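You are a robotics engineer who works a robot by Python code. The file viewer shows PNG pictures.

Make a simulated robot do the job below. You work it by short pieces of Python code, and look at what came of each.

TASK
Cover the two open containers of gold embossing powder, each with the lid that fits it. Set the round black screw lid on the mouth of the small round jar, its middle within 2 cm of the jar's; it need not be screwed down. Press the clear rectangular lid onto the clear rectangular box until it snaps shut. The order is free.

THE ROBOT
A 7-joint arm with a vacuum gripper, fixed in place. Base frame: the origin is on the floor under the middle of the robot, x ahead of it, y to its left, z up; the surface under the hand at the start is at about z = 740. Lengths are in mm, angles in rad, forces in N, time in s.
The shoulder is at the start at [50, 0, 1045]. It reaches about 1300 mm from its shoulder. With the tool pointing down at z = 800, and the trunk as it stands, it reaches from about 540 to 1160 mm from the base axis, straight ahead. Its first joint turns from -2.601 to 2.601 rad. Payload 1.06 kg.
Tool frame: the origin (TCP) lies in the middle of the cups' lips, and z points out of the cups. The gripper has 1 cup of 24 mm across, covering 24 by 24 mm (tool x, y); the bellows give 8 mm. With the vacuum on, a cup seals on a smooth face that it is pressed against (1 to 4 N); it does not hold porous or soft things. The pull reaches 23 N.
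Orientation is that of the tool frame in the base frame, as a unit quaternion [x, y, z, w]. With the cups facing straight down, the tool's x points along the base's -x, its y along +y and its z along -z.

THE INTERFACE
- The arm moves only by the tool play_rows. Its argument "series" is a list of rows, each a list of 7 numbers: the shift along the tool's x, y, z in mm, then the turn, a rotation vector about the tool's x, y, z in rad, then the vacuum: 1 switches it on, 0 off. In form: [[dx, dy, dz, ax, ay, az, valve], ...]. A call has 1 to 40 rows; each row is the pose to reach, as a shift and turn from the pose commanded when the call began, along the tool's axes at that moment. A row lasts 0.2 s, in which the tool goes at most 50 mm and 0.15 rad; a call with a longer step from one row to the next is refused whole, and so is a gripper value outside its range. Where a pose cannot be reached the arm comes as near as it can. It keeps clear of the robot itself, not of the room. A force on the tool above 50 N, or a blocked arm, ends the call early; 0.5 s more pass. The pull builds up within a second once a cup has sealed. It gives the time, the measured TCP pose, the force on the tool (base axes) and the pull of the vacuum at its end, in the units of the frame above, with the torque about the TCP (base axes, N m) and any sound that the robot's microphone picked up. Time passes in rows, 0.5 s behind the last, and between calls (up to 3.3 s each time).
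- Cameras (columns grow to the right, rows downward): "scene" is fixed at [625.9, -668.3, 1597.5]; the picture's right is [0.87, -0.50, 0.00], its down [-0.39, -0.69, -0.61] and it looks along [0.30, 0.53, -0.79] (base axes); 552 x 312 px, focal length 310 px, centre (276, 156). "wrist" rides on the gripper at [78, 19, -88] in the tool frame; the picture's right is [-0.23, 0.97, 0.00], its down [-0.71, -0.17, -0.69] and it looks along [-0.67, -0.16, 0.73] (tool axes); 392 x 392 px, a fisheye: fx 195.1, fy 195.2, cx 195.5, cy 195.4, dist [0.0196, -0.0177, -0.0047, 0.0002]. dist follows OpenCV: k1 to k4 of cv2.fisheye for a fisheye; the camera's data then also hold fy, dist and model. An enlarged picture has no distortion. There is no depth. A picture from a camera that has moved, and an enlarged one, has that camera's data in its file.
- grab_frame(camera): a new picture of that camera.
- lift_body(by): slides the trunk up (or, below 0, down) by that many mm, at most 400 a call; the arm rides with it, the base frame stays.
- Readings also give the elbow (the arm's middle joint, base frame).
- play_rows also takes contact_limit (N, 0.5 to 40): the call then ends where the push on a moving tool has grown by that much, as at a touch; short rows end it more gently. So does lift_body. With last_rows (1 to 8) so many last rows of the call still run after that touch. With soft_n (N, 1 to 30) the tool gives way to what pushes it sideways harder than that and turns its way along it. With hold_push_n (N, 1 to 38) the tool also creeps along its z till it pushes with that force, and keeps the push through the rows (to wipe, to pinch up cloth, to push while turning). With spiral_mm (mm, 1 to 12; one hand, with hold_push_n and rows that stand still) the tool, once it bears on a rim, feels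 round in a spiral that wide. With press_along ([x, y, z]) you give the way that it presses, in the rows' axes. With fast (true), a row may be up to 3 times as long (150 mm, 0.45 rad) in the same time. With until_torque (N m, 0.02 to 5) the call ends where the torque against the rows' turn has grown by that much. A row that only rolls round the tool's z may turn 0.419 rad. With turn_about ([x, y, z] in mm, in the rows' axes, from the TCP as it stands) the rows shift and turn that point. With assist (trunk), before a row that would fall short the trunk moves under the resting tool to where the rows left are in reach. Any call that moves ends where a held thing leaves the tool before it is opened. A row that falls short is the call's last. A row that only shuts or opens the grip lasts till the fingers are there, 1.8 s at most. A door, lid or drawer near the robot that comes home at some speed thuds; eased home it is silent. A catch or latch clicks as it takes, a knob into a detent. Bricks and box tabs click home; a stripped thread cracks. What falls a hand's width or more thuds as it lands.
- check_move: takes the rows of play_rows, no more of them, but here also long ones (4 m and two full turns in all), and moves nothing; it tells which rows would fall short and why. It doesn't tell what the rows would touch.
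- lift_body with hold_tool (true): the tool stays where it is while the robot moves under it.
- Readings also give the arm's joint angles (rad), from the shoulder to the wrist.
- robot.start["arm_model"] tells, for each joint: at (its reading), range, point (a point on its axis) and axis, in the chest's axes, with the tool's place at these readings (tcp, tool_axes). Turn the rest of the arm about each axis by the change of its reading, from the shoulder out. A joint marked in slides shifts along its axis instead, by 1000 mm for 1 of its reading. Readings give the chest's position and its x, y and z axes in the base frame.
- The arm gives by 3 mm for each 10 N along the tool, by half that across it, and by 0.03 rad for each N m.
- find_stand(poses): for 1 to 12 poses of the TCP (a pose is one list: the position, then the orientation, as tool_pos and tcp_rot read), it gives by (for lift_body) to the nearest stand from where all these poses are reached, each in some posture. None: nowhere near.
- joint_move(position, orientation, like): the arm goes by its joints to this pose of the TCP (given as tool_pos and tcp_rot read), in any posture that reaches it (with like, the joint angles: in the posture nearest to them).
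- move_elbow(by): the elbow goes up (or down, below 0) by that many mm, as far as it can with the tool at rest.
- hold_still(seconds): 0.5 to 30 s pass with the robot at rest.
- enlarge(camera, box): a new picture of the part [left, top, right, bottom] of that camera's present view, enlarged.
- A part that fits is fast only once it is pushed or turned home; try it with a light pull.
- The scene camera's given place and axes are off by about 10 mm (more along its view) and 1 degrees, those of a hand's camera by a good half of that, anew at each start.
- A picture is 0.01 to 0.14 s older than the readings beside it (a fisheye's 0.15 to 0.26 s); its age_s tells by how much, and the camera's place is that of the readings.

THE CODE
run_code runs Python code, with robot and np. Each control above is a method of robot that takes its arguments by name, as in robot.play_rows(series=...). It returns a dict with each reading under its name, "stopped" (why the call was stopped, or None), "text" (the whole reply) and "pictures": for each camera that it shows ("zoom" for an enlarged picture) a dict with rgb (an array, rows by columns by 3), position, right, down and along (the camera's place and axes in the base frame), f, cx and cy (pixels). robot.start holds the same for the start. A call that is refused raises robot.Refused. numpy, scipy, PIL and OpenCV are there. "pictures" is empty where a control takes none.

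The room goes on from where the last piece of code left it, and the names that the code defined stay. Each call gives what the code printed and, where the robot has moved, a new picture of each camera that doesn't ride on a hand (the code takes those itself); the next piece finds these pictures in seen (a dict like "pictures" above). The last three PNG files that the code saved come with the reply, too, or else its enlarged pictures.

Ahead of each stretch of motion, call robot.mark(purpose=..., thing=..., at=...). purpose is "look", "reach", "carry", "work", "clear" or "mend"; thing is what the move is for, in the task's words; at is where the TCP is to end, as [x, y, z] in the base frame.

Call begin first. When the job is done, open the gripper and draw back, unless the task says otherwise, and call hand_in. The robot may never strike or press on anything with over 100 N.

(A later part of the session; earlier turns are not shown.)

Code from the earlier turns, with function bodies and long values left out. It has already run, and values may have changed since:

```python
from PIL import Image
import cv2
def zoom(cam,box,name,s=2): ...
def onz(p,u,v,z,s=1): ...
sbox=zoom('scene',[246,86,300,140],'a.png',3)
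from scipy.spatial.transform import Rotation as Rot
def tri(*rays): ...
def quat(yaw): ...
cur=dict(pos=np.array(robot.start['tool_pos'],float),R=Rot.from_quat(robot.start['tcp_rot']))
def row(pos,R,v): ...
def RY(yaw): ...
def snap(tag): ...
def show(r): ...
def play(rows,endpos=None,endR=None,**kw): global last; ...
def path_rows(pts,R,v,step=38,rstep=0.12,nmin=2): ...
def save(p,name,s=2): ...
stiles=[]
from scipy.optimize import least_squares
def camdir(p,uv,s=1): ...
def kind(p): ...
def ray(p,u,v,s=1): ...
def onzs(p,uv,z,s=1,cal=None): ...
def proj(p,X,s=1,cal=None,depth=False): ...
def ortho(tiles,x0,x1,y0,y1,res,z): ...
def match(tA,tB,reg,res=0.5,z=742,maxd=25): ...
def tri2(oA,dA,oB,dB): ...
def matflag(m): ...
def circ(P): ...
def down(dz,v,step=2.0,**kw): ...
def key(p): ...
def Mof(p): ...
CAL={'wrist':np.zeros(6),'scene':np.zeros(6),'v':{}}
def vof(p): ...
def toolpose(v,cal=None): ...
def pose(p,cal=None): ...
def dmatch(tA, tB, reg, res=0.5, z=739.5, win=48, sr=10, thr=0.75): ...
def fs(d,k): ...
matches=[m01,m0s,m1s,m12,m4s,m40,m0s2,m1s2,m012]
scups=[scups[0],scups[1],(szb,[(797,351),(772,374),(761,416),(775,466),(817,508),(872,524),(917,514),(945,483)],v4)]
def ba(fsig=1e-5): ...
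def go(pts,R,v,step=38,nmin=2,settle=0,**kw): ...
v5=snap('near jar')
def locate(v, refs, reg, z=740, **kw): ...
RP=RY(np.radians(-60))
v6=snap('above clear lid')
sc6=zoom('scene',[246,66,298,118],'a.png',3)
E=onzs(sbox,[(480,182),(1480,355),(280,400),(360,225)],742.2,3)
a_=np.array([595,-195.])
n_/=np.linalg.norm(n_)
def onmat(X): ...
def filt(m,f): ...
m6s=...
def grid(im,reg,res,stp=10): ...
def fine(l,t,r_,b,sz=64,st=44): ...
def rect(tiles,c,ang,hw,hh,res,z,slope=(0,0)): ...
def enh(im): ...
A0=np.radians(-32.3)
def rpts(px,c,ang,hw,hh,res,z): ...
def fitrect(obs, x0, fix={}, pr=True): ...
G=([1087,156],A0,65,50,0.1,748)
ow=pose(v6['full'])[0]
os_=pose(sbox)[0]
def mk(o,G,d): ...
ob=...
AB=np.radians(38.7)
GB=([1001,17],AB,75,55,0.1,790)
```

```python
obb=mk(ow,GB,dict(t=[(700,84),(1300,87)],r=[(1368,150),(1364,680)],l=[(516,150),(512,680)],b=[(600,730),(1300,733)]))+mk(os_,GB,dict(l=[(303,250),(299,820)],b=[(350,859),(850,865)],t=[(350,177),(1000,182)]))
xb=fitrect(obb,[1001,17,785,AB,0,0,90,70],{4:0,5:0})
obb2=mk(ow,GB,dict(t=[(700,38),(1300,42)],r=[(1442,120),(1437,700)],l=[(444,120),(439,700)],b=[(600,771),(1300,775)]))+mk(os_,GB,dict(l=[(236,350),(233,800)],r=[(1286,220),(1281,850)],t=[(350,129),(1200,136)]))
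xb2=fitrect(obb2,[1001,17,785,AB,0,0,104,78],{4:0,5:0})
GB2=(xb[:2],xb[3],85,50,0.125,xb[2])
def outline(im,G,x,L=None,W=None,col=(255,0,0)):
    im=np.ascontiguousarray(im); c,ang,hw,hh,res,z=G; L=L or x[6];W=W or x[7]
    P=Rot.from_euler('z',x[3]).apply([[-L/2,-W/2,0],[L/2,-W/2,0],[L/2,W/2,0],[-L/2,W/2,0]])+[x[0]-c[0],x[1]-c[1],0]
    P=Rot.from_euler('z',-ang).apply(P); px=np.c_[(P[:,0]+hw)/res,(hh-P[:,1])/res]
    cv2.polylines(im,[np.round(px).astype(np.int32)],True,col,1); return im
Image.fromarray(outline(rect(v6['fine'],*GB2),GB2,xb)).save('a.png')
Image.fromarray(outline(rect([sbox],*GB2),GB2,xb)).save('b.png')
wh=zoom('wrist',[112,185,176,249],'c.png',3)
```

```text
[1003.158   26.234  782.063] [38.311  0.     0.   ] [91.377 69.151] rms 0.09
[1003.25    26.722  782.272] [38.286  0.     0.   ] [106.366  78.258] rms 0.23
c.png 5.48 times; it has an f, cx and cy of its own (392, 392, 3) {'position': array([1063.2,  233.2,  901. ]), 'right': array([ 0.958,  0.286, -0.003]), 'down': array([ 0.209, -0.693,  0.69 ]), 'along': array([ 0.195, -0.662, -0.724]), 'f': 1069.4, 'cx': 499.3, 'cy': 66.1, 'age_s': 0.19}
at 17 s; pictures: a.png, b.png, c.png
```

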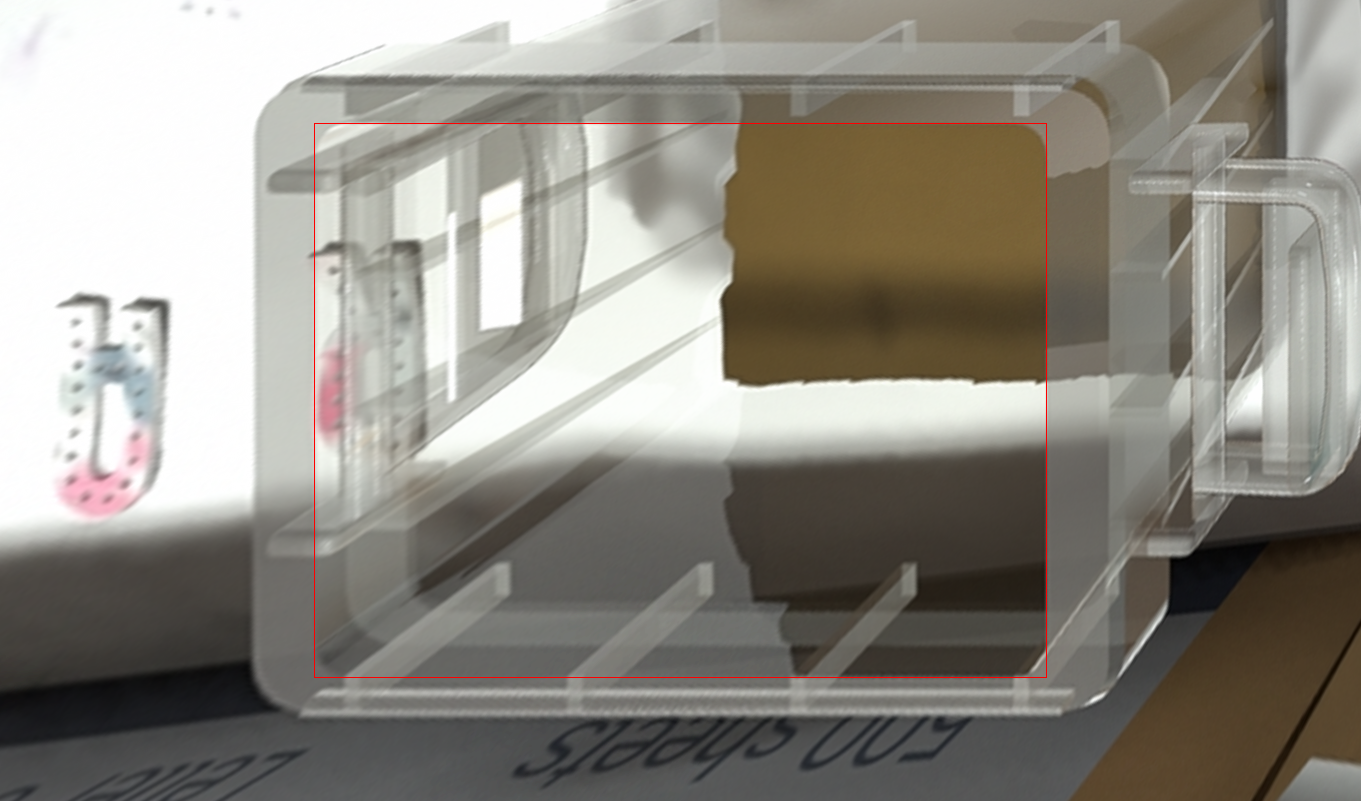

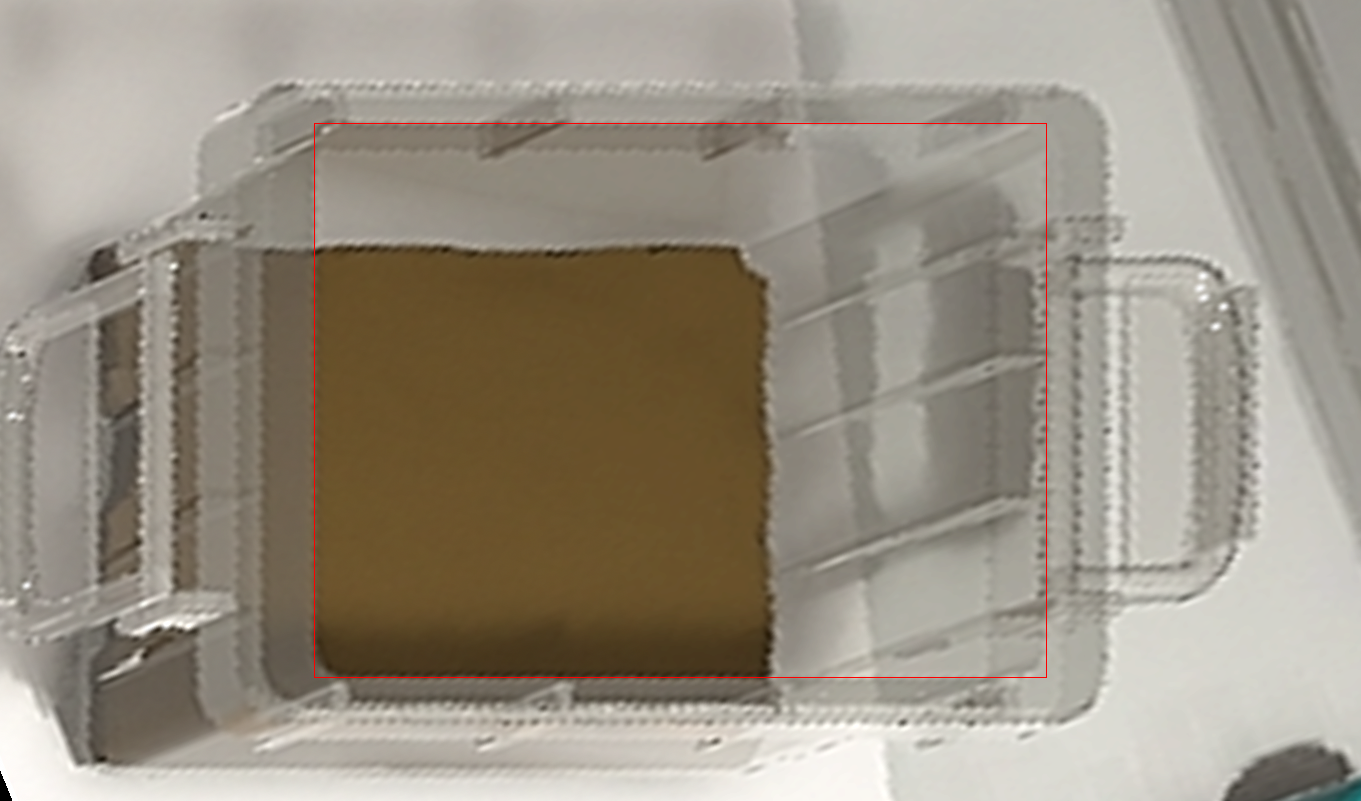

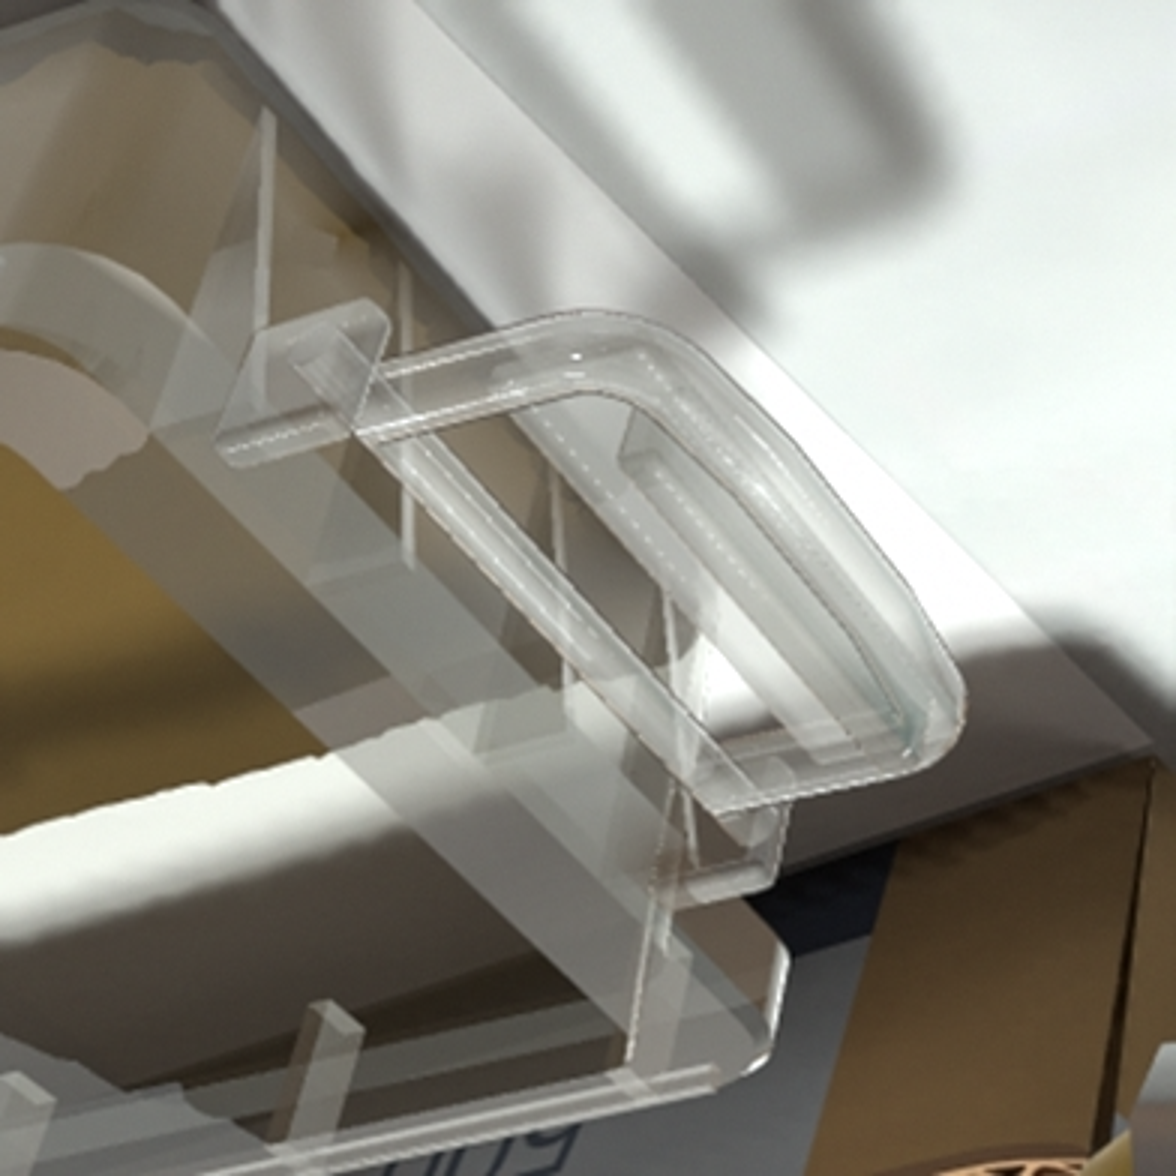

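```python
cur['pos']=np.array([1086.7,155.1,812.9])
Rl=Rot.from_euler('z',np.radians(-31.44))
tilt=Rot.from_rotvec(Rl.apply(np.radians([-2.07,0.15,0])))
RPt=tilt*RP; nl=tilt.apply([0,0,1]); cl=np.array([1088.05,159.75,746.6])
r=go([cl+nl*7],RPt,0,nmin=3)
r=down(15,1,step=2.0,contact_limit=3)
wl7=zoom('wrist',[90,70,310,290],'b.png',3)
```

```text
clock: 18.5
tool_pos: [1088.7, 159.4, 755.7]
tcp_rot: [0.501, 0.865, -0.019, -0.004]
force: [0.0, -0.1, 0.2]
moment: [-0.01, -0.01, -0.01]
pull: 0.0
joint angles: [-0.157, 1.48, 0.278, 0.304, -0.024, -1.508, 1.208]
elbow: [996.9, 148.3, 955.8]
joints allow a turn about the tool's z of: [1.745, -4.189]
trunk travel left (down, up): [-540.0, 170.0]
chest position: [0.4, 0.3, 1044.7]
chest axes: [[1.0, 0.0, -0.0001], [0.0, 1.0, -0.0001], [0.0001, 0.0001, 1.0]]
clock: 20.0
tool_pos: [1088.7, 159.4, 748.1]
tcp_rot: [0.501, 0.865, -0.019, -0.004]
force: [0.0, 0.0, 0.4]
moment: [-0.01, -0.02, 0.01]
pull: 22.6
joint angles: [-0.157, 1.471, 0.278, 0.304, -0.024, -1.501, 1.21]
elbow: [995.3, 149.3, 949.6]
joints allow a turn about the tool's z of: [1.745, -4.189]
trunk travel left (down, up): [-540.0, 170.0]
chest position: [0.3, 0.3, 1044.6]
chest axes: [[1.0, 0.0, 0.0], [0.0, 1.0, -0.0001], [0.0, 0.0001, 1.0]]
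stopped in row 5: the force on the tool changed by as much as was asked; the commanded pose now lies on the row's line, as far along as the tool got
b.png 1.33 times; it has an f, cx and cy of its own (392, 392, 3) {'position': array([1068.7,  239.8,  834.1]), 'right': array([ 0.96 ,  0.28 , -0.031]), 'down': array([ 0.221, -0.679,  0.7  ]), 'along': array([ 0.174, -0.678, -0.714]), 'f': 259.8, 'cx': 185.2, 'cy': 230.7, 'age_s': 0.187}
at 20 s; pictures: scene, b.png
```

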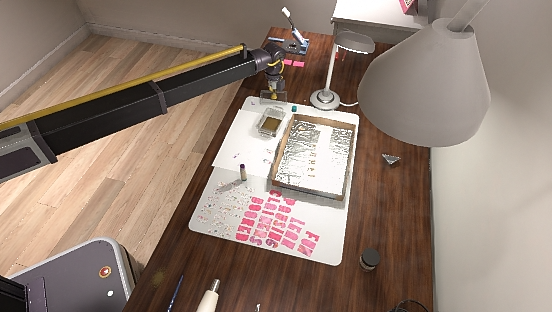

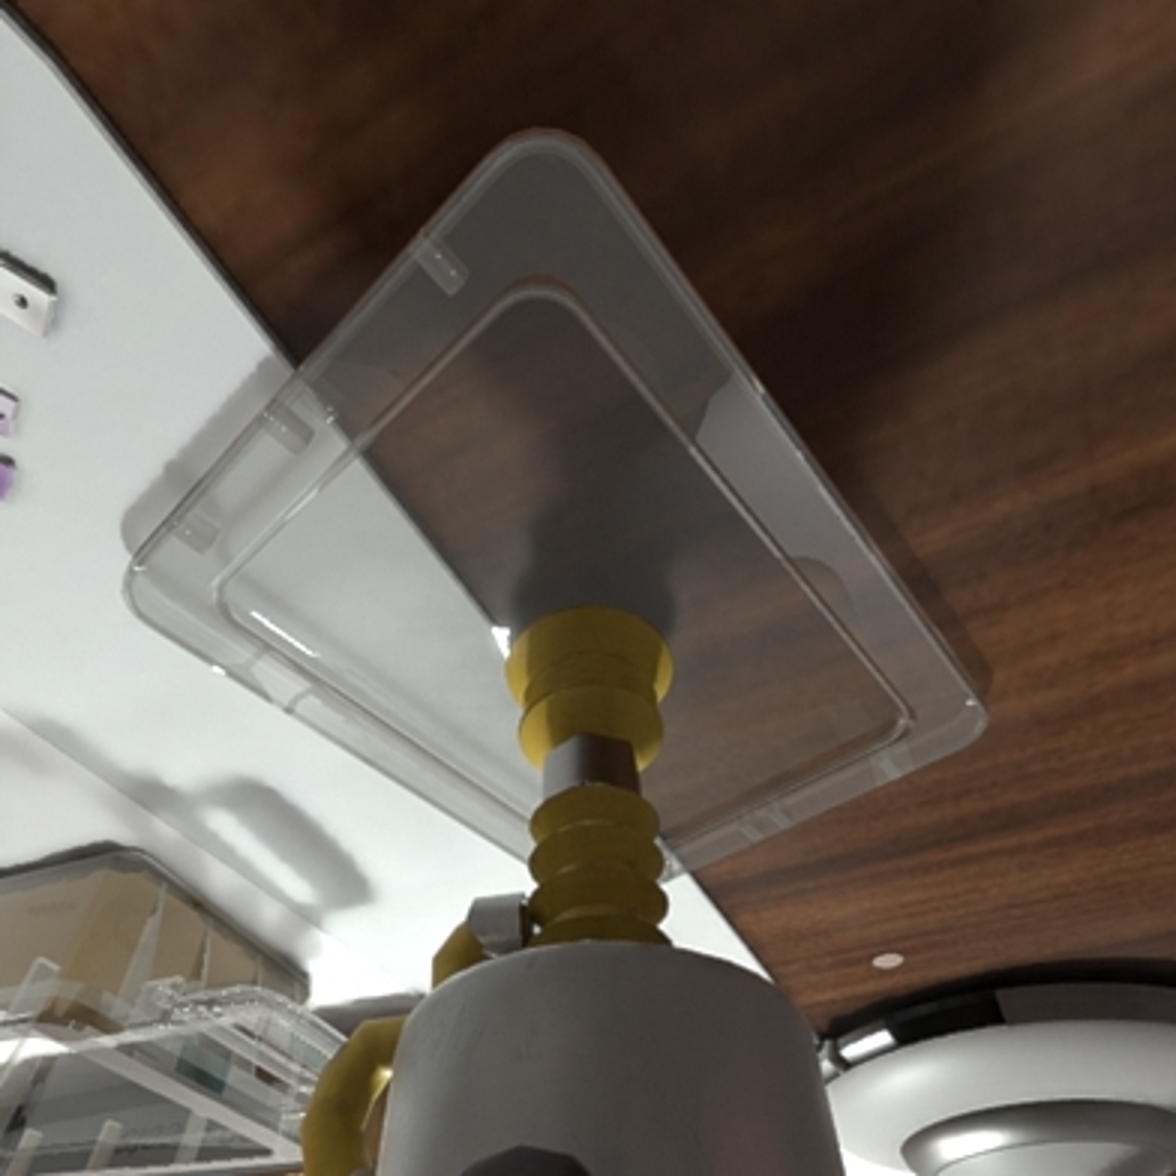

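```python
cur['pos']=np.array([1088.5,159.6,747.0])
RB=RY(np.radians(9.8))
robot.mark(purpose='carry',thing='clear rectangular lid',at=[1003.2,26.4,785])
pts=[[1086,156,795],[1055,108,822],[1003.2,26.4,810]]
rows,X=path_rows(pts,RB,1); print(X)
r=go(pts,RB,1,settle=2)
v7=snap('above box'); v7['fine']=fine(70,40,340,290)
wl8=zoom('wrist',[90,50,320,280],'b.png',3)
sb8=zoom('scene',[246,90,298,142],'c.png',3)
```

```text
[[1088.495  159.593  749.38 ]
 [1088.427  159.496  756.106]
 [1088.161  159.114  766.548]
 [1087.48   158.137  780.052]
 [1085.857  155.79   795.818]
 [1079.035  145.329  808.236]
 [1069.664  130.814  816.413]
 [1059.33   114.748  821.366]
 [1048.683   98.132  821.976]
 [1038.386   81.996  821.567]
 [1028.804   66.924  820.342]
 [1020.294   53.495  818.227]
 [1013.198   42.266  815.527]
 [1007.813   33.728  812.819]
 [1004.398   28.304  810.778]
 [1003.2     26.4    810.   ]]
clock: 23.7
tool_pos: [1001.9, 26.4, 809.6]
tcp_rot: [-0.086, 0.996, 0.0, -0.001]
force: [0.2, -0.2, 0.0]
mean force: [-0.45, 0.06, -0.52]
moment: [0.02, -0.03, 0.0]
pull: 22.6
joint angles: [-0.028, 1.527, 0.225, 0.25, 0.0, -1.529, -0.143]
elbow: [903.2, 22.5, 1010.0]
joints allow a turn about the tool's z of: [3.142, -2.793]
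trunk travel left (down, up): [-540.0, 170.0]
chest position: [0.3, 0.3, 1044.7]
chest axes: [[1.0, 0.0, 0.0], [0.0, 1.0, -0.0001], [0.0, 0.0001, 1.0]]
b.png 1.15 times; it has an f, cx and cy of its own (392, 392, 3) {'position': array([922.5,  32.5, 898.2]), 'right': array([0.067, 0.998, 0.001]), 'down': array([ 0.728, -0.049,  0.683]), 'along': array([ 0.682, -0.045, -0.73 ]), 'f': 224.5, 'cx': 172.8, 'cy': 262.6, 'age_s': 0.191}
c.png 6.00 times; it has an f, cx and cy of its own (312, 552, 3) {'position': array([ 625.9, -668.3, 1597.5]), 'right': array([ 0.868, -0.497,  0.   ]), 'down': array([-0.394, -0.689, -0.608]), 'along': array([ 0.302,  0.528, -0.794]), 'f': 1857.5, 'cx': 300.0, 'cy': 396.0, 'age_s': 0.039}
at 24 s; pictures: scene, b.png, c.png
```

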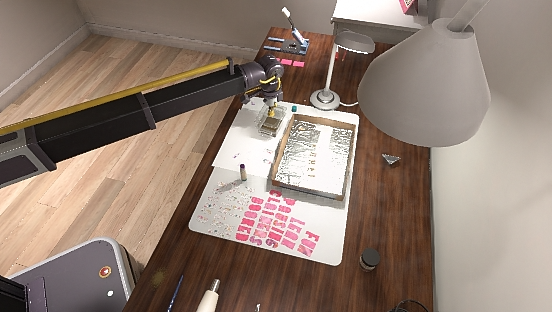

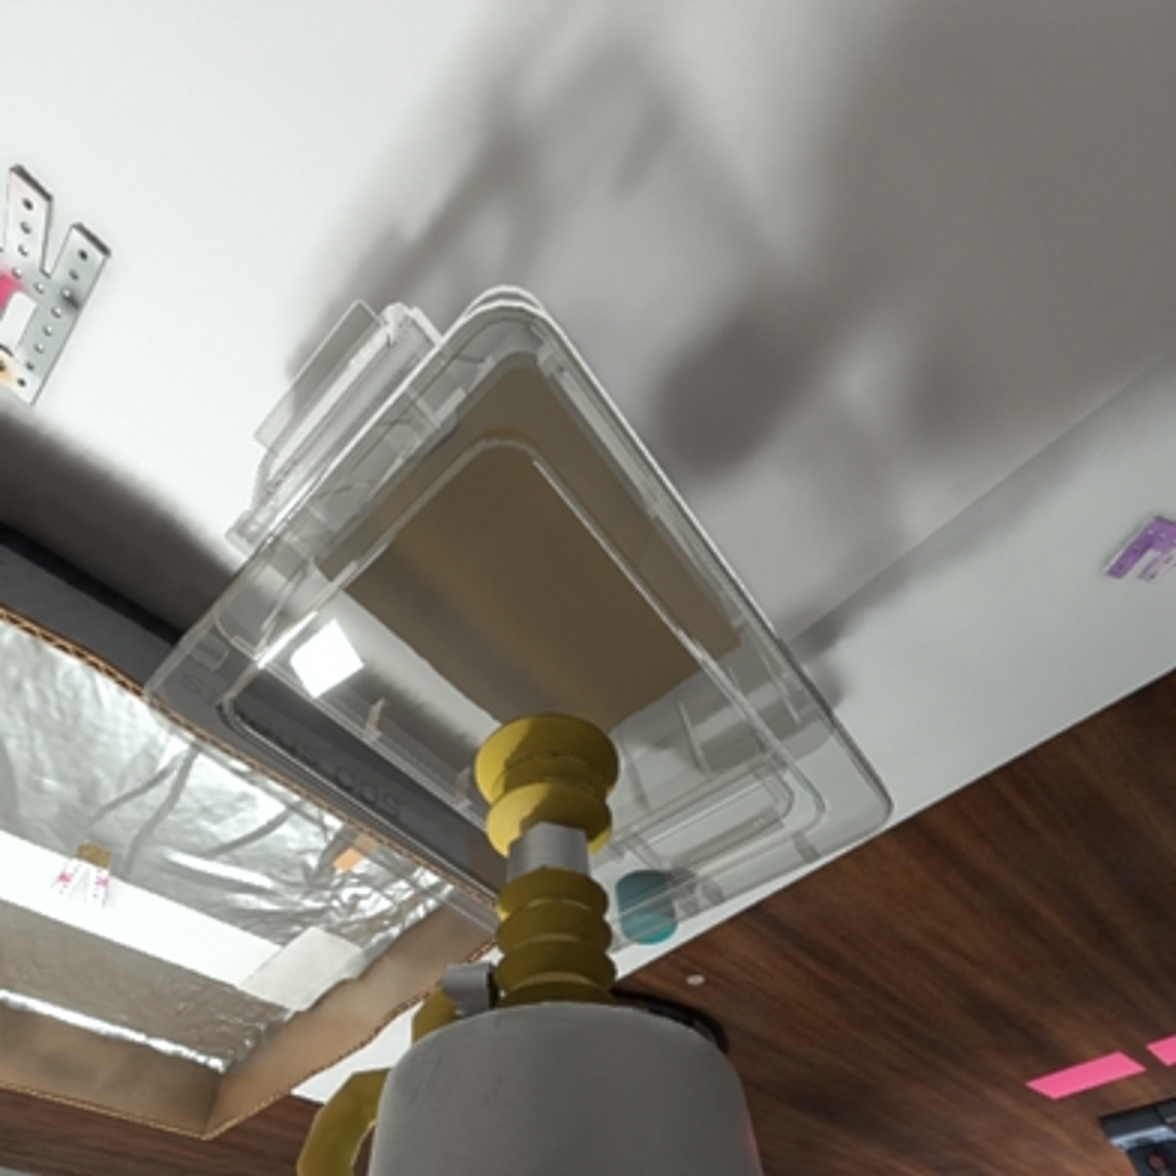

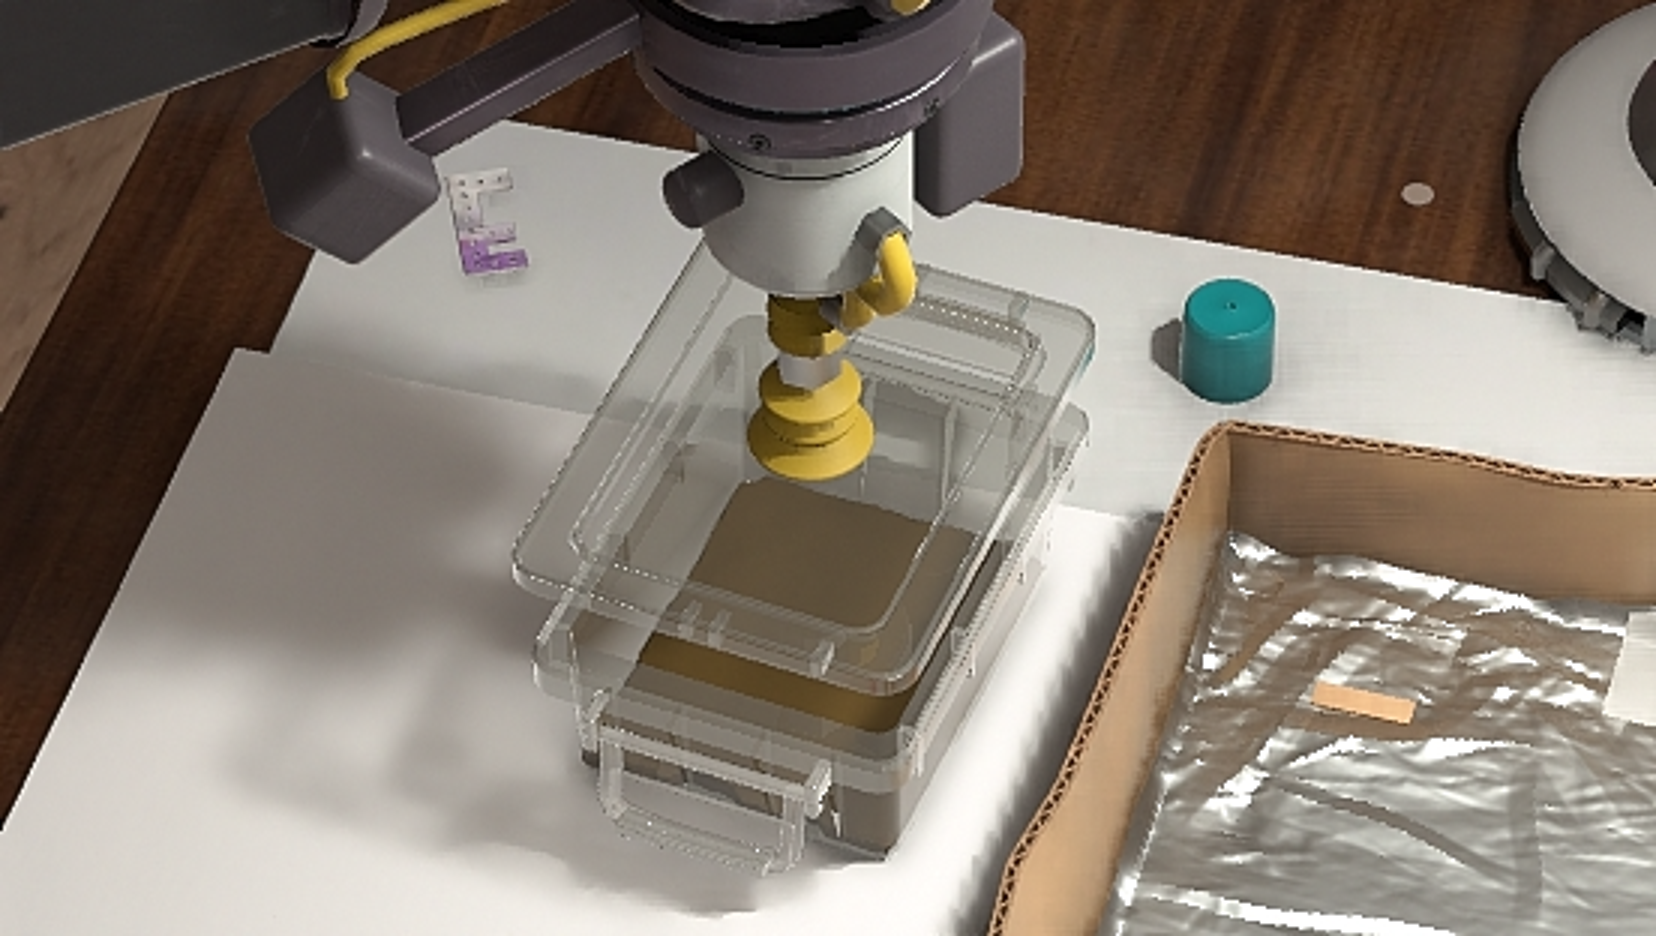

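```python
v7['loose']=1
scups.append((sb8,[(757,413),(748,435),(757,459),(780,475),(810,481),(840,476),(864,460),(874,436),(865,414)],v7))
excl=lambda X:(np.linalg.norm(X[:,:2]-[1087,160],axis=1)>80)&(np.linalg.norm(X[:,:2]-[1040,20],axis=1)>125)&(np.linalg.norm(X[:,:2]-[1260,40],axis=1)>100)&(((X[:,:2]-a_)@[0.705,-0.709]<165)|(X[:,1]>90))
m7s,_=dmatch(v7['tiles'],stiles,(780,1350,-220,400),z=741.5,sr=10,thr=0.7); m7s=filt(m7s,excl)
m76,_=dmatch(v7['tiles'],v6['tiles'],(780,1350,-220,400),z=741.5,sr=10,thr=0.7); m76=filt(m76,excl); print(len(m7s[1]),len(m76[1]))
matches+=[m7s,m76]; s=ba()
t7,R7=toolpose(v7)
GL=([1003.2,26.4],np.radians(38.3),65,50,0.1,t7[2]-0.5)
GX=([1003.2,26.4],np.radians(38.3),65,50,0.1,782.1)
Image.fromarray(rect(v7['fine'],*GL)).save('a.png')
Image.fromarray(rect([sb8],*GL)).save('b.png')
Image.fromarray(rect(v7['fine'],*GX)).save('c.png')
```

```text
dense 370 337 [3.305 0.189 0.   ]
dense 295 243 [3.549 1.999 0.   ]
293 209
cost 496.6590882687469 wrist [-4.922  0.985  2.003] [-1.527 -0.083 -8.5  ] scene [ 0.875 -0.496 13.743] [-0.59  -1.732 -0.177] zt,zm,rc [739.697   2.281  12.535] [0.409 0.051 0.037]
[0.49, 0.62, 0.57, 0.27, 0.11, 0.11, 0.15, 0.13, 0.13, 0.1, 0.21, 0.12, 0.46, 0.16, 0.48, 0.35, 0.05, 1.22, 0.14, 0.22]
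start [ 577.178 -354.846  961.162] [-0.259 -0.078 -0.368] [-0.188  0.981  0.657]
above black lid [ 750.661 -444.696  806.3  ] [-1.944  1.126  1.341] [0.644 1.697 0.933]
on black lid [ 758.694 -445.815  751.266] [-0.429  0.092 -0.344] [0.071 1.411 1.095]
above jar [ 982.605 -543.56   849.982] [-0.  0. -0.] [ 0. -0. -0.]
above jar still [ 981.446 -543.409  850.065] [0.293 0.669 0.036] [0.64  0.373 0.523]
near jar [ 985.794 -540.81   807.972] [ 0. -0.  0.] [-0. -0.  0.]
above clear lid [1086.241  155.096  813.026] [-0.315 -0.409  0.19 ] [-1.249 -0.867  0.158]
above box [1002.553   26.186  809.943] [ 0.572 -0.376  0.174] [-0.068 -0.214 -1.22 ]
at 24 s; pictures: a.png, b.png, c.png
```

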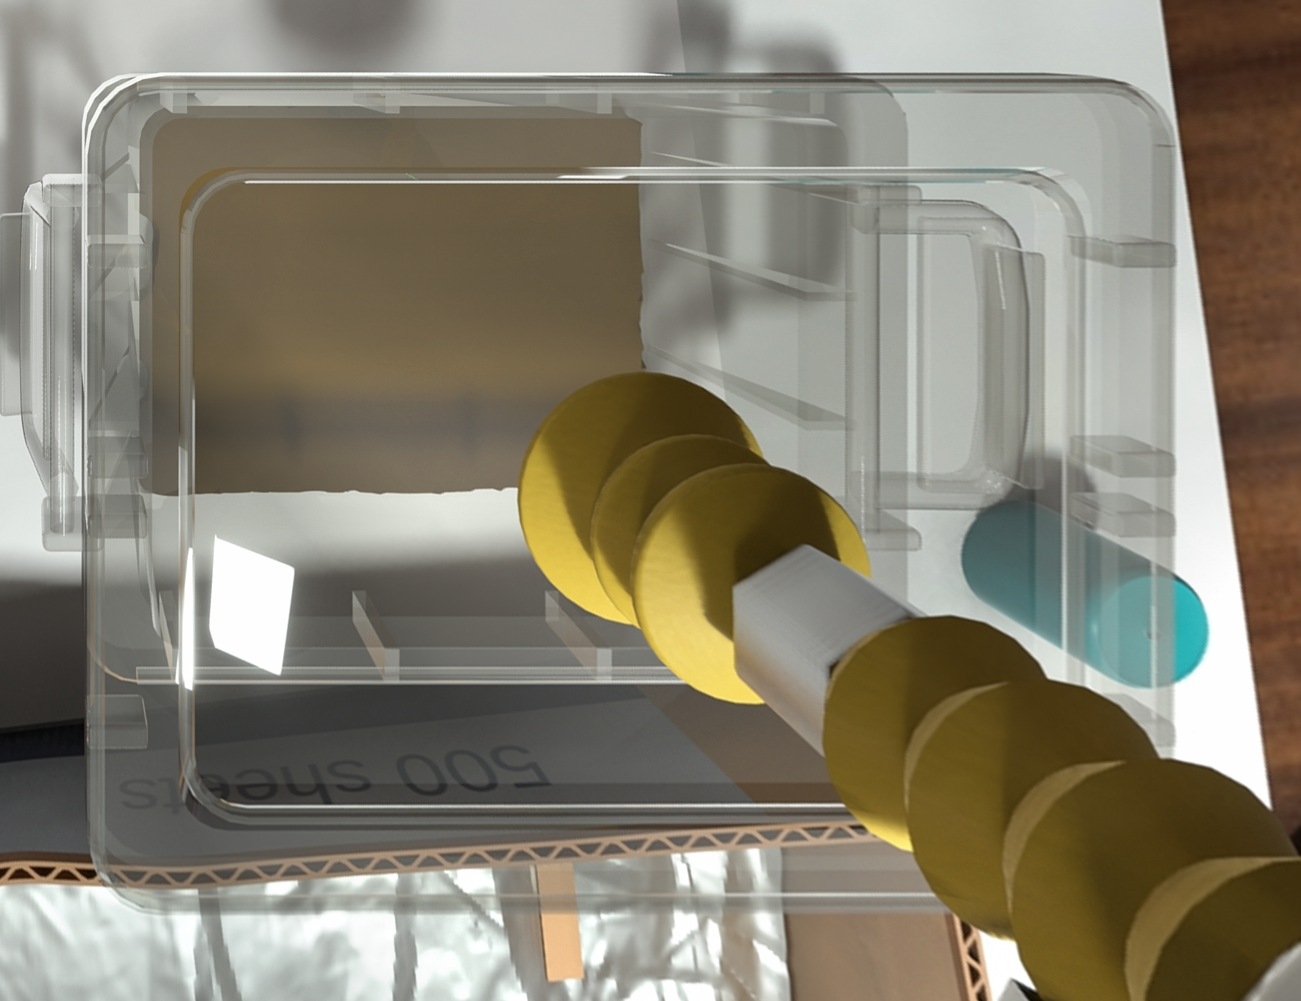

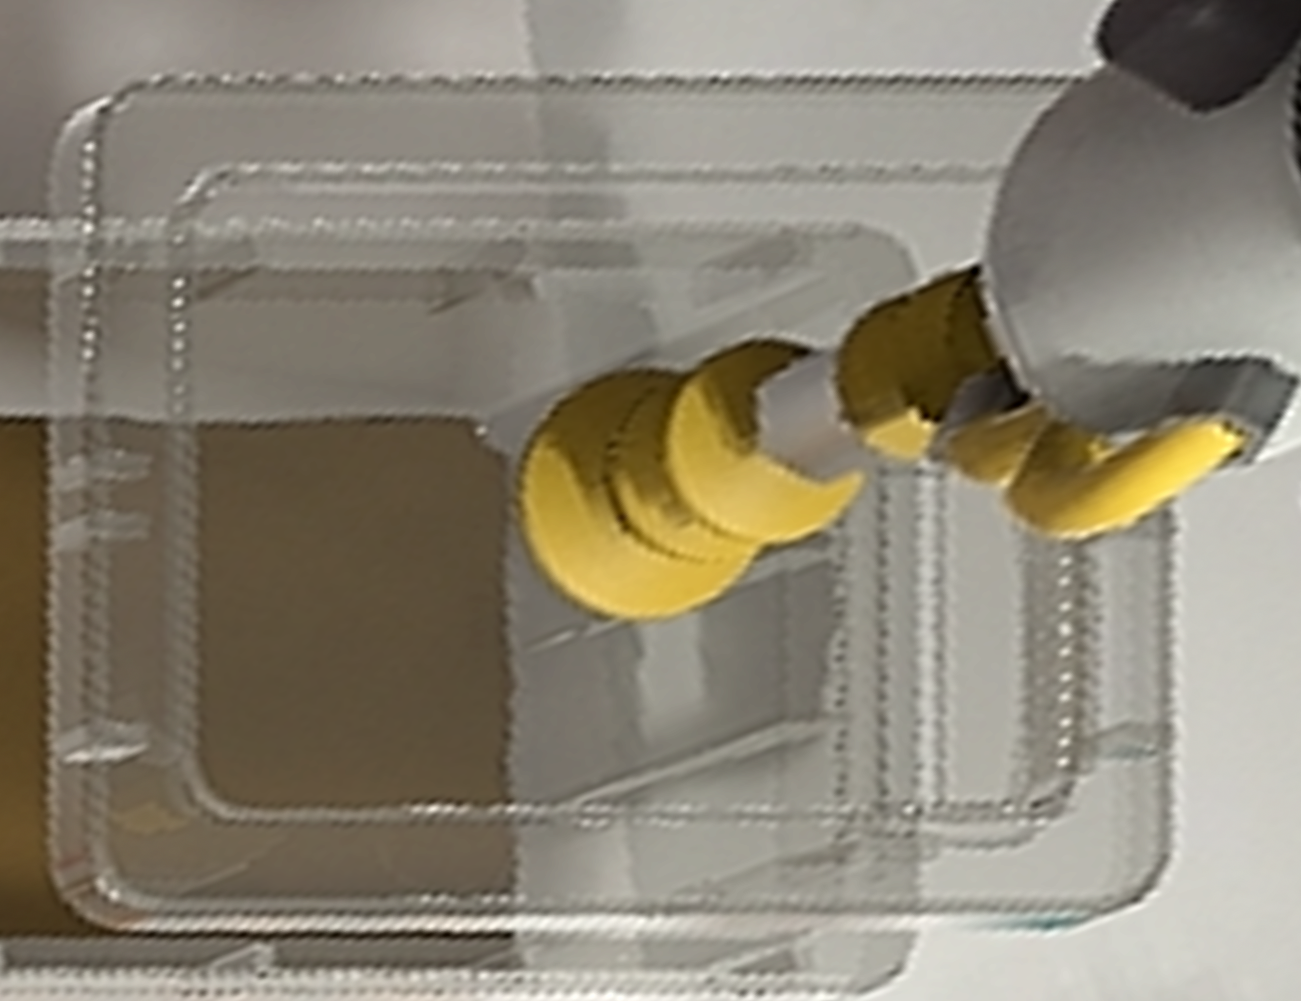

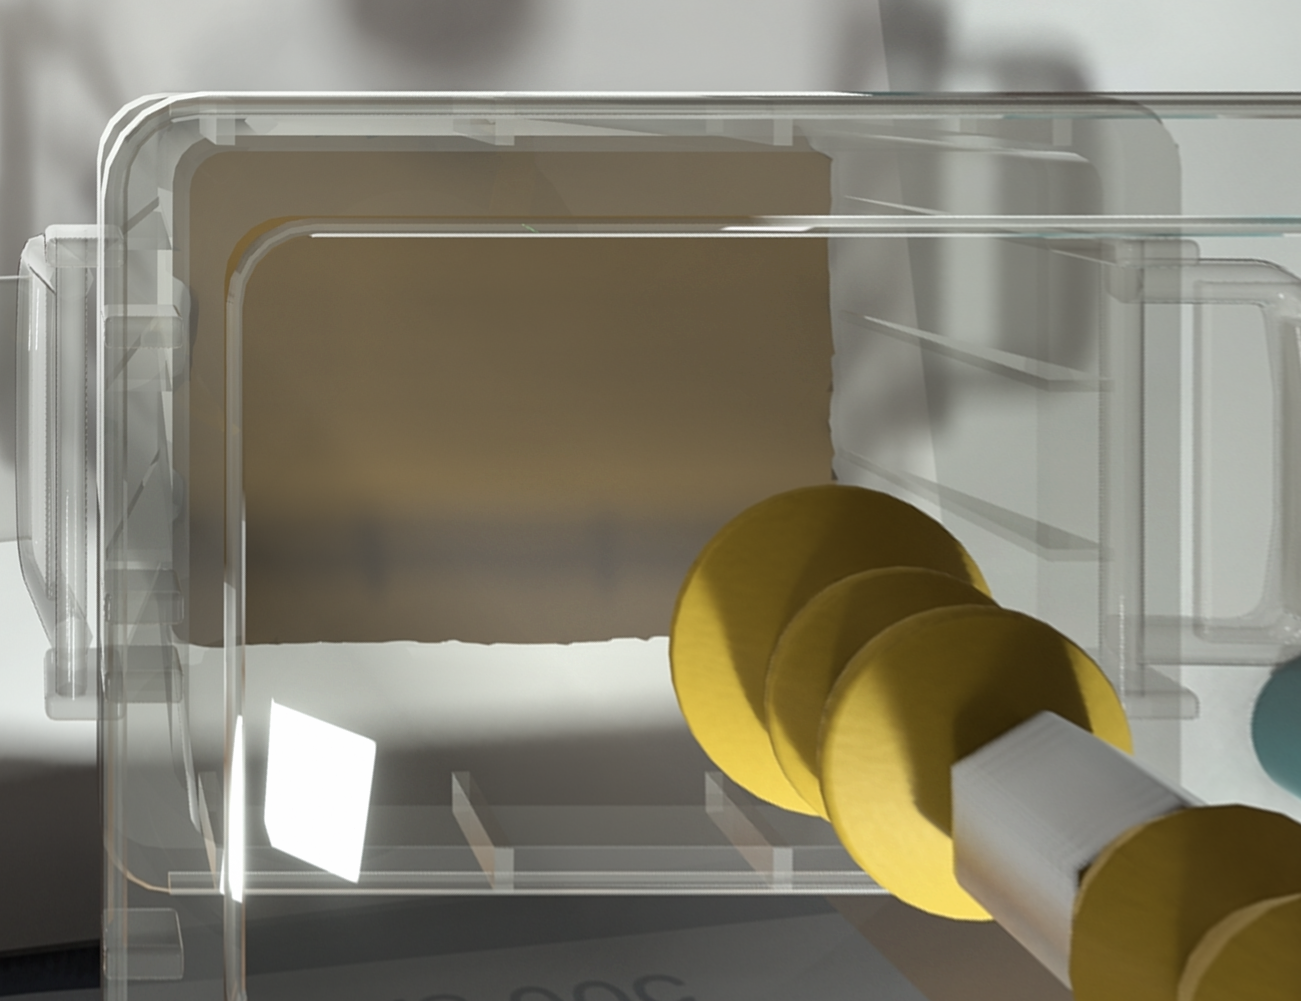

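```python
cur['pos']=t7.copy()
r=go([[t7[0]+1.4,t7[1]+0.65,791]],RB,1,nmin=3,settle=2)
def measure(tag):
    v=snap(tag); v['fine']=fine(70,40,340,290)
    ms=[]
    for t in (stiles,v7['tiles']):
        ms.append(filt(dmatch(v['tiles'],t,(780,1300,-200,350),z=741.5,sr=10,thr=0.7)[0],excl))
    fl=[matflag(m) for m in ms]
    def res(x):
        cal=dict(CAL,v=dict(CAL['v'],**{v['tag']:x})); out=[]
        for m,f_ in zip(ms,fl):
            oA,MA=pose(m[0],cal);oB,MB=pose(m[2],cal); dA=m[1]@MA.T; dB=m[3]@MB.T; zz=s.x[12]+s.x[13]*f_
            A=oA+dA*((zz-oA[2])/dA[:,2])[:,None];B=oB+dB*((zz-oB[2])/dB[:,2])[:,None]; out.append((A-B)[:,:2].ravel()/0.3)
        return np.concatenate(out+[x/np.r_[2,2,1,.002,.002,.002]])
    q=least_squares(res,np.zeros(6),x_scale=[1,1,1,.002,.002,.002],loss='soft_l1'); CAL['v'][v['tag']]=q.x
    print(tag,toolpose(v)[0],q.x[:3],q.x[3:]*1000)
    v['scene']=robot.enlarge(camera='scene',box=[246,90,298,142])['pictures']['zoom']
    return v
v8=measure('near box'); t8=toolpose(v8)[0]
GL=([1003.2,26.4],np.radians(38.3),65,50,0.1,t8[2]-0.5)
Image.fromarray(rect(v8['fine'],*GL)).save('a.png')
Image.fromarray(rect([v8['scene']],*GL)).save('b.png')
Image.fromarray(rect(v8['fine'],*GX)).save('c.png')
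```

```text
clock: 24.8
tool_pos: [1004.5, 28.0, 793.7]
tcp_rot: [-0.085, 0.996, 0.0, -0.001]
force: [0.6, 0.6, -0.2]
mean force: [-0.29, 0.49, -0.34]
moment: [-0.01, 0.04, 0.02]
pull: 23.3
joint angles: [-0.03, 1.51, 0.227, 0.251, 0.0, -1.51, -0.14]
elbow: [901.9, 25.2, 991.9]
joints allow a turn about the tool's z of: [3.142, -2.793]
trunk travel left (down, up): [-540.0, 170.0]
chest position: [0.3, 0.2, 1044.7]
chest axes: [[1.0, 0.0, 0.0], [0.0, 1.0, 0.0], [0.0, 0.0, 1.0]]
dense 283 274 [-0.166 -0.612  0.   ]
dense 545 522 [-1.713 -0.121  0.   ]
near box [1004.133   28.316  792.61 ] [-0.366  0.076 -0.96 ] [-0.367 -0.336  0.499]
at 25 s; pictures: scene, a.png, b.png, c.png
```

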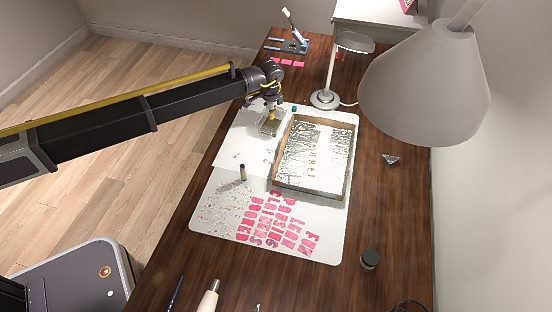

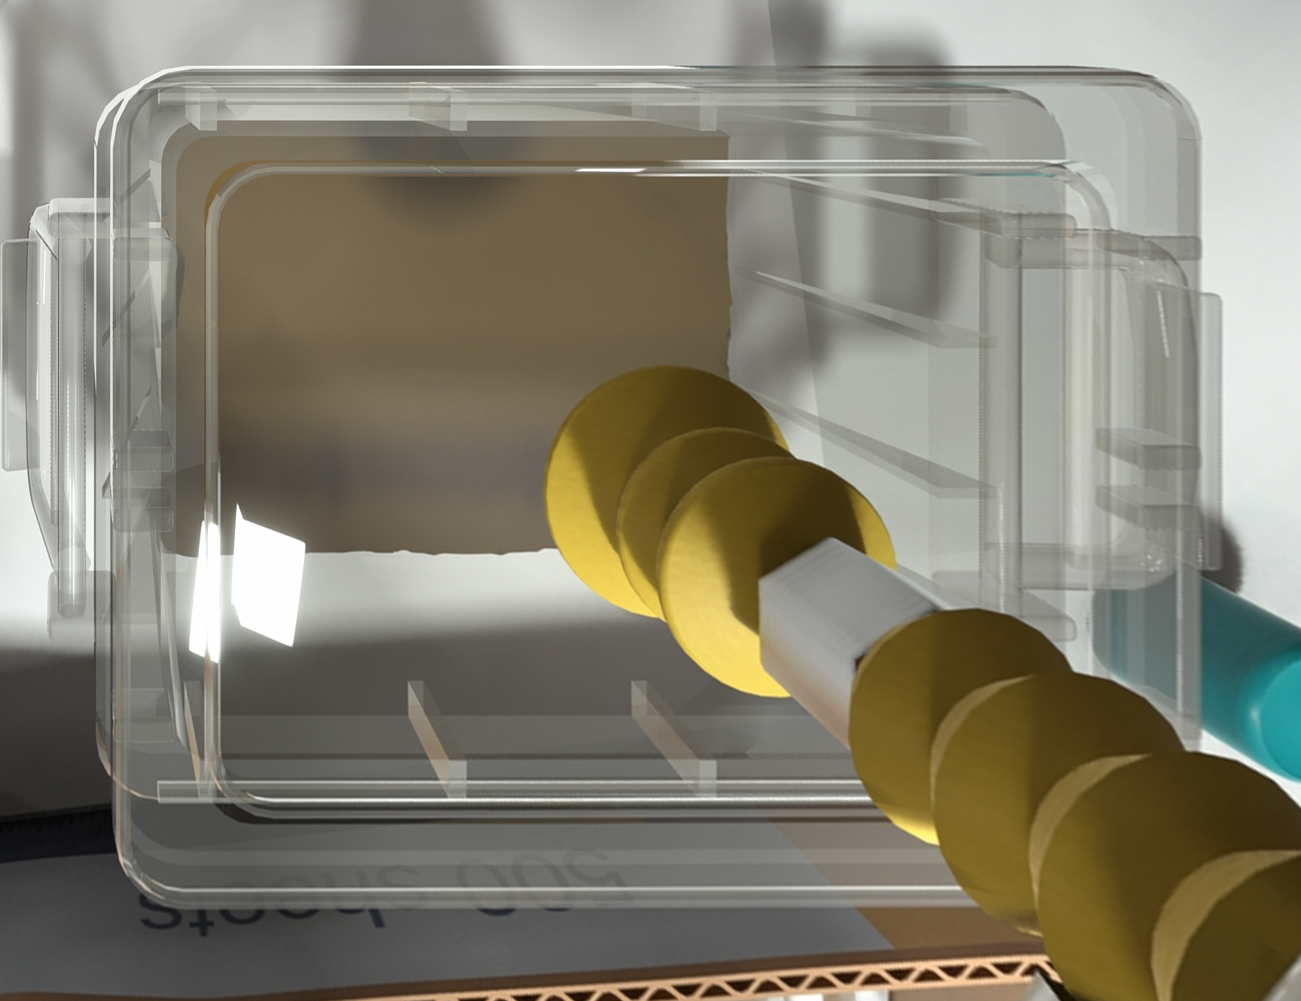

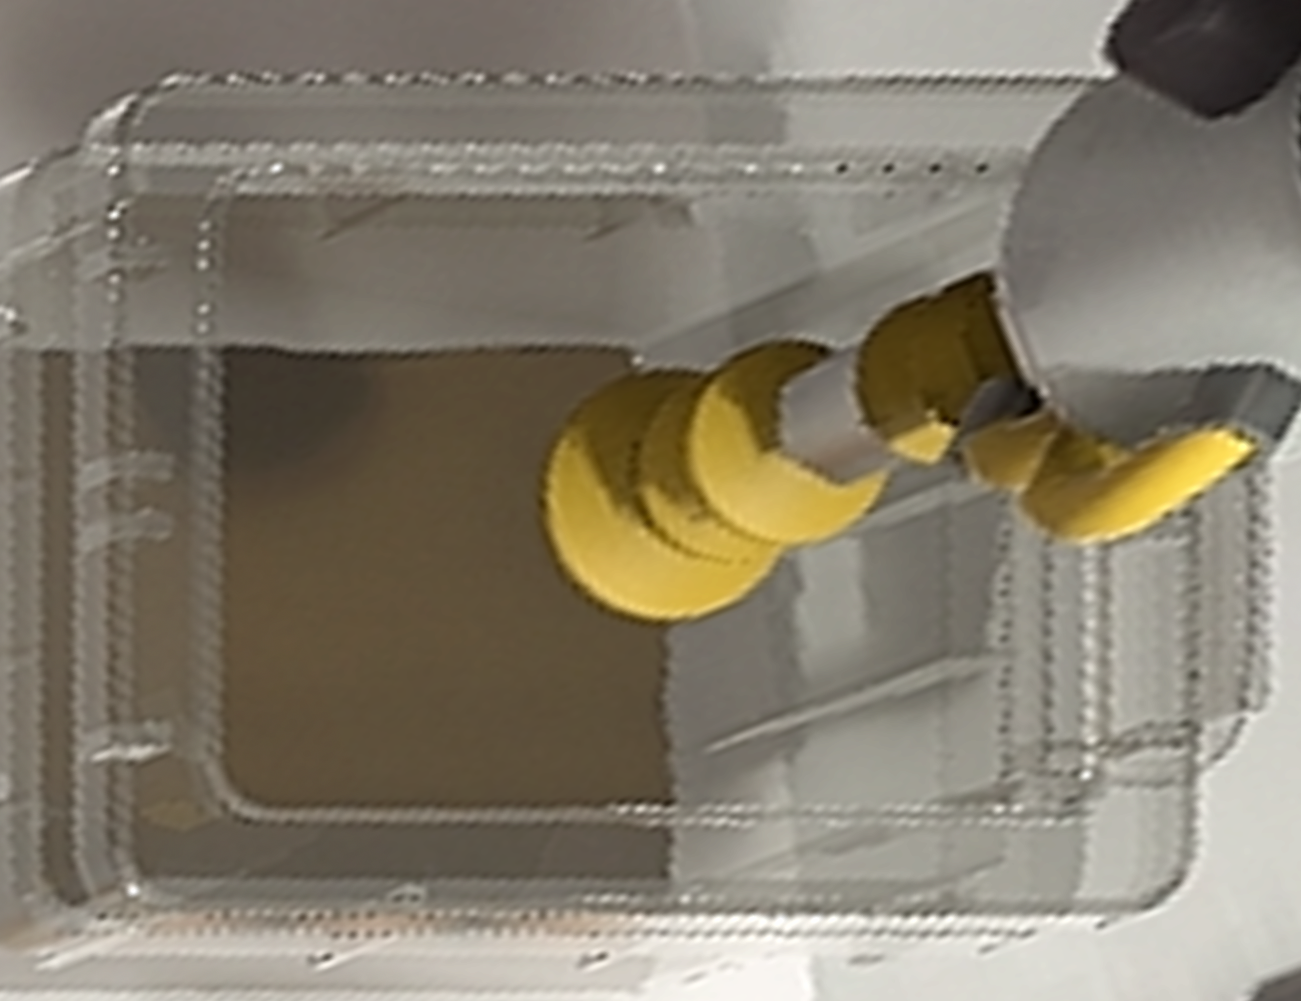

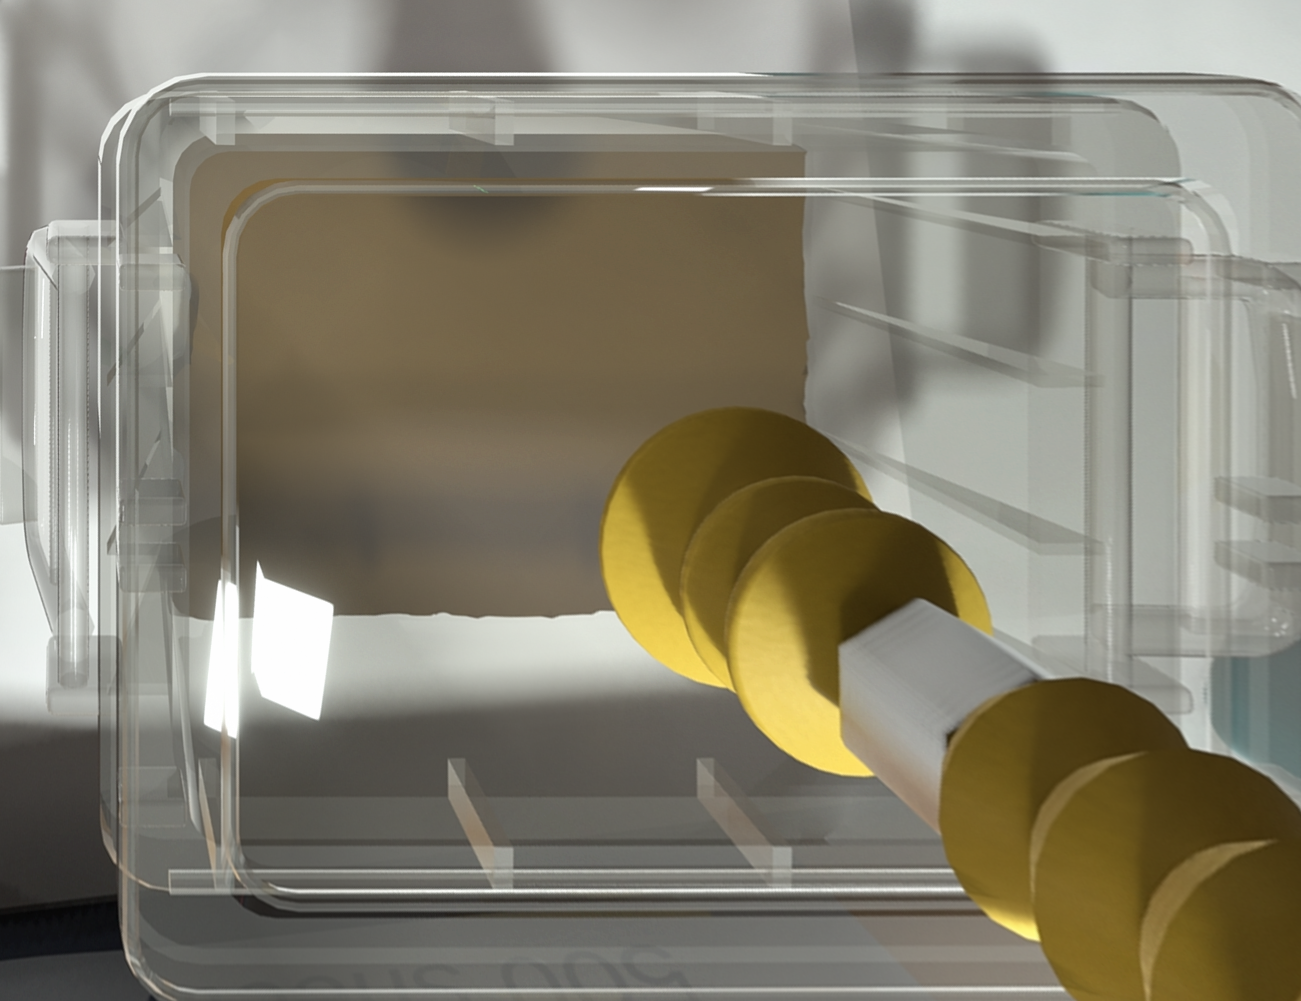

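```python
cur['pos']=t8.copy()
tx,ty=t8[0]-0.4,t8[1]-1.2
pts=[[tx,ty,z] for z in np.arange(790.6,778,-2.)]
r=play([row(p,RB,1) for p in pts],pts[-1],RB,contact_limit=4)
def look(tag):
    v=measure(tag); t=toolpose(v)[0]
    GL=([1003.2,26.4],np.radians(38.3),65,50,0.1,t[2]-0.5)
    Image.fromarray(rect(v['fine'],*GL)).save('a.png')
    save(v['scene'],'b.png',3)
    Image.fromarray(rect(v['fine'],*GX)).save('c.png')
    return v
v9=look('touch box')
```

```text
clock: 26.1
tool_pos: [1004.3, 26.9, 789.2]
tcp_rot: [-0.085, 0.996, 0.0, -0.001]
force: [0.4, 0.0, -0.8]
moment: [0.01, -0.03, 0.02]
pull: 23.3
joint angles: [-0.028, 1.504, 0.225, 0.251, 0.0, -1.506, -0.141]
elbow: [906.4, 24.4, 988.1]
joints allow a turn about the tool's z of: [3.142, -2.793]
trunk travel left (down, up): [-540.0, 170.0]
chest position: [0.4, 0.3, 1044.6]
chest axes: [[1.0, 0.0, -0.0001], [0.0, 1.0, -0.0001], [0.0001, 0.0001, 1.0]]
heard: snap
stopped in row 4: the force on the tool changed by as much as was asked; the commanded pose now lies on the row's line, as far along as the tool got
dense 270 260 [-0.286 -0.998  0.   ]
dense 505 494 [-1.884 -0.497  0.   ]
touch box [1003.642   26.61   788.051] [-0.39  -0.253 -1.031] [-0.525 -0.444  0.646]
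at 26 s; pictures: scene, a.png, b.png, c.png
```

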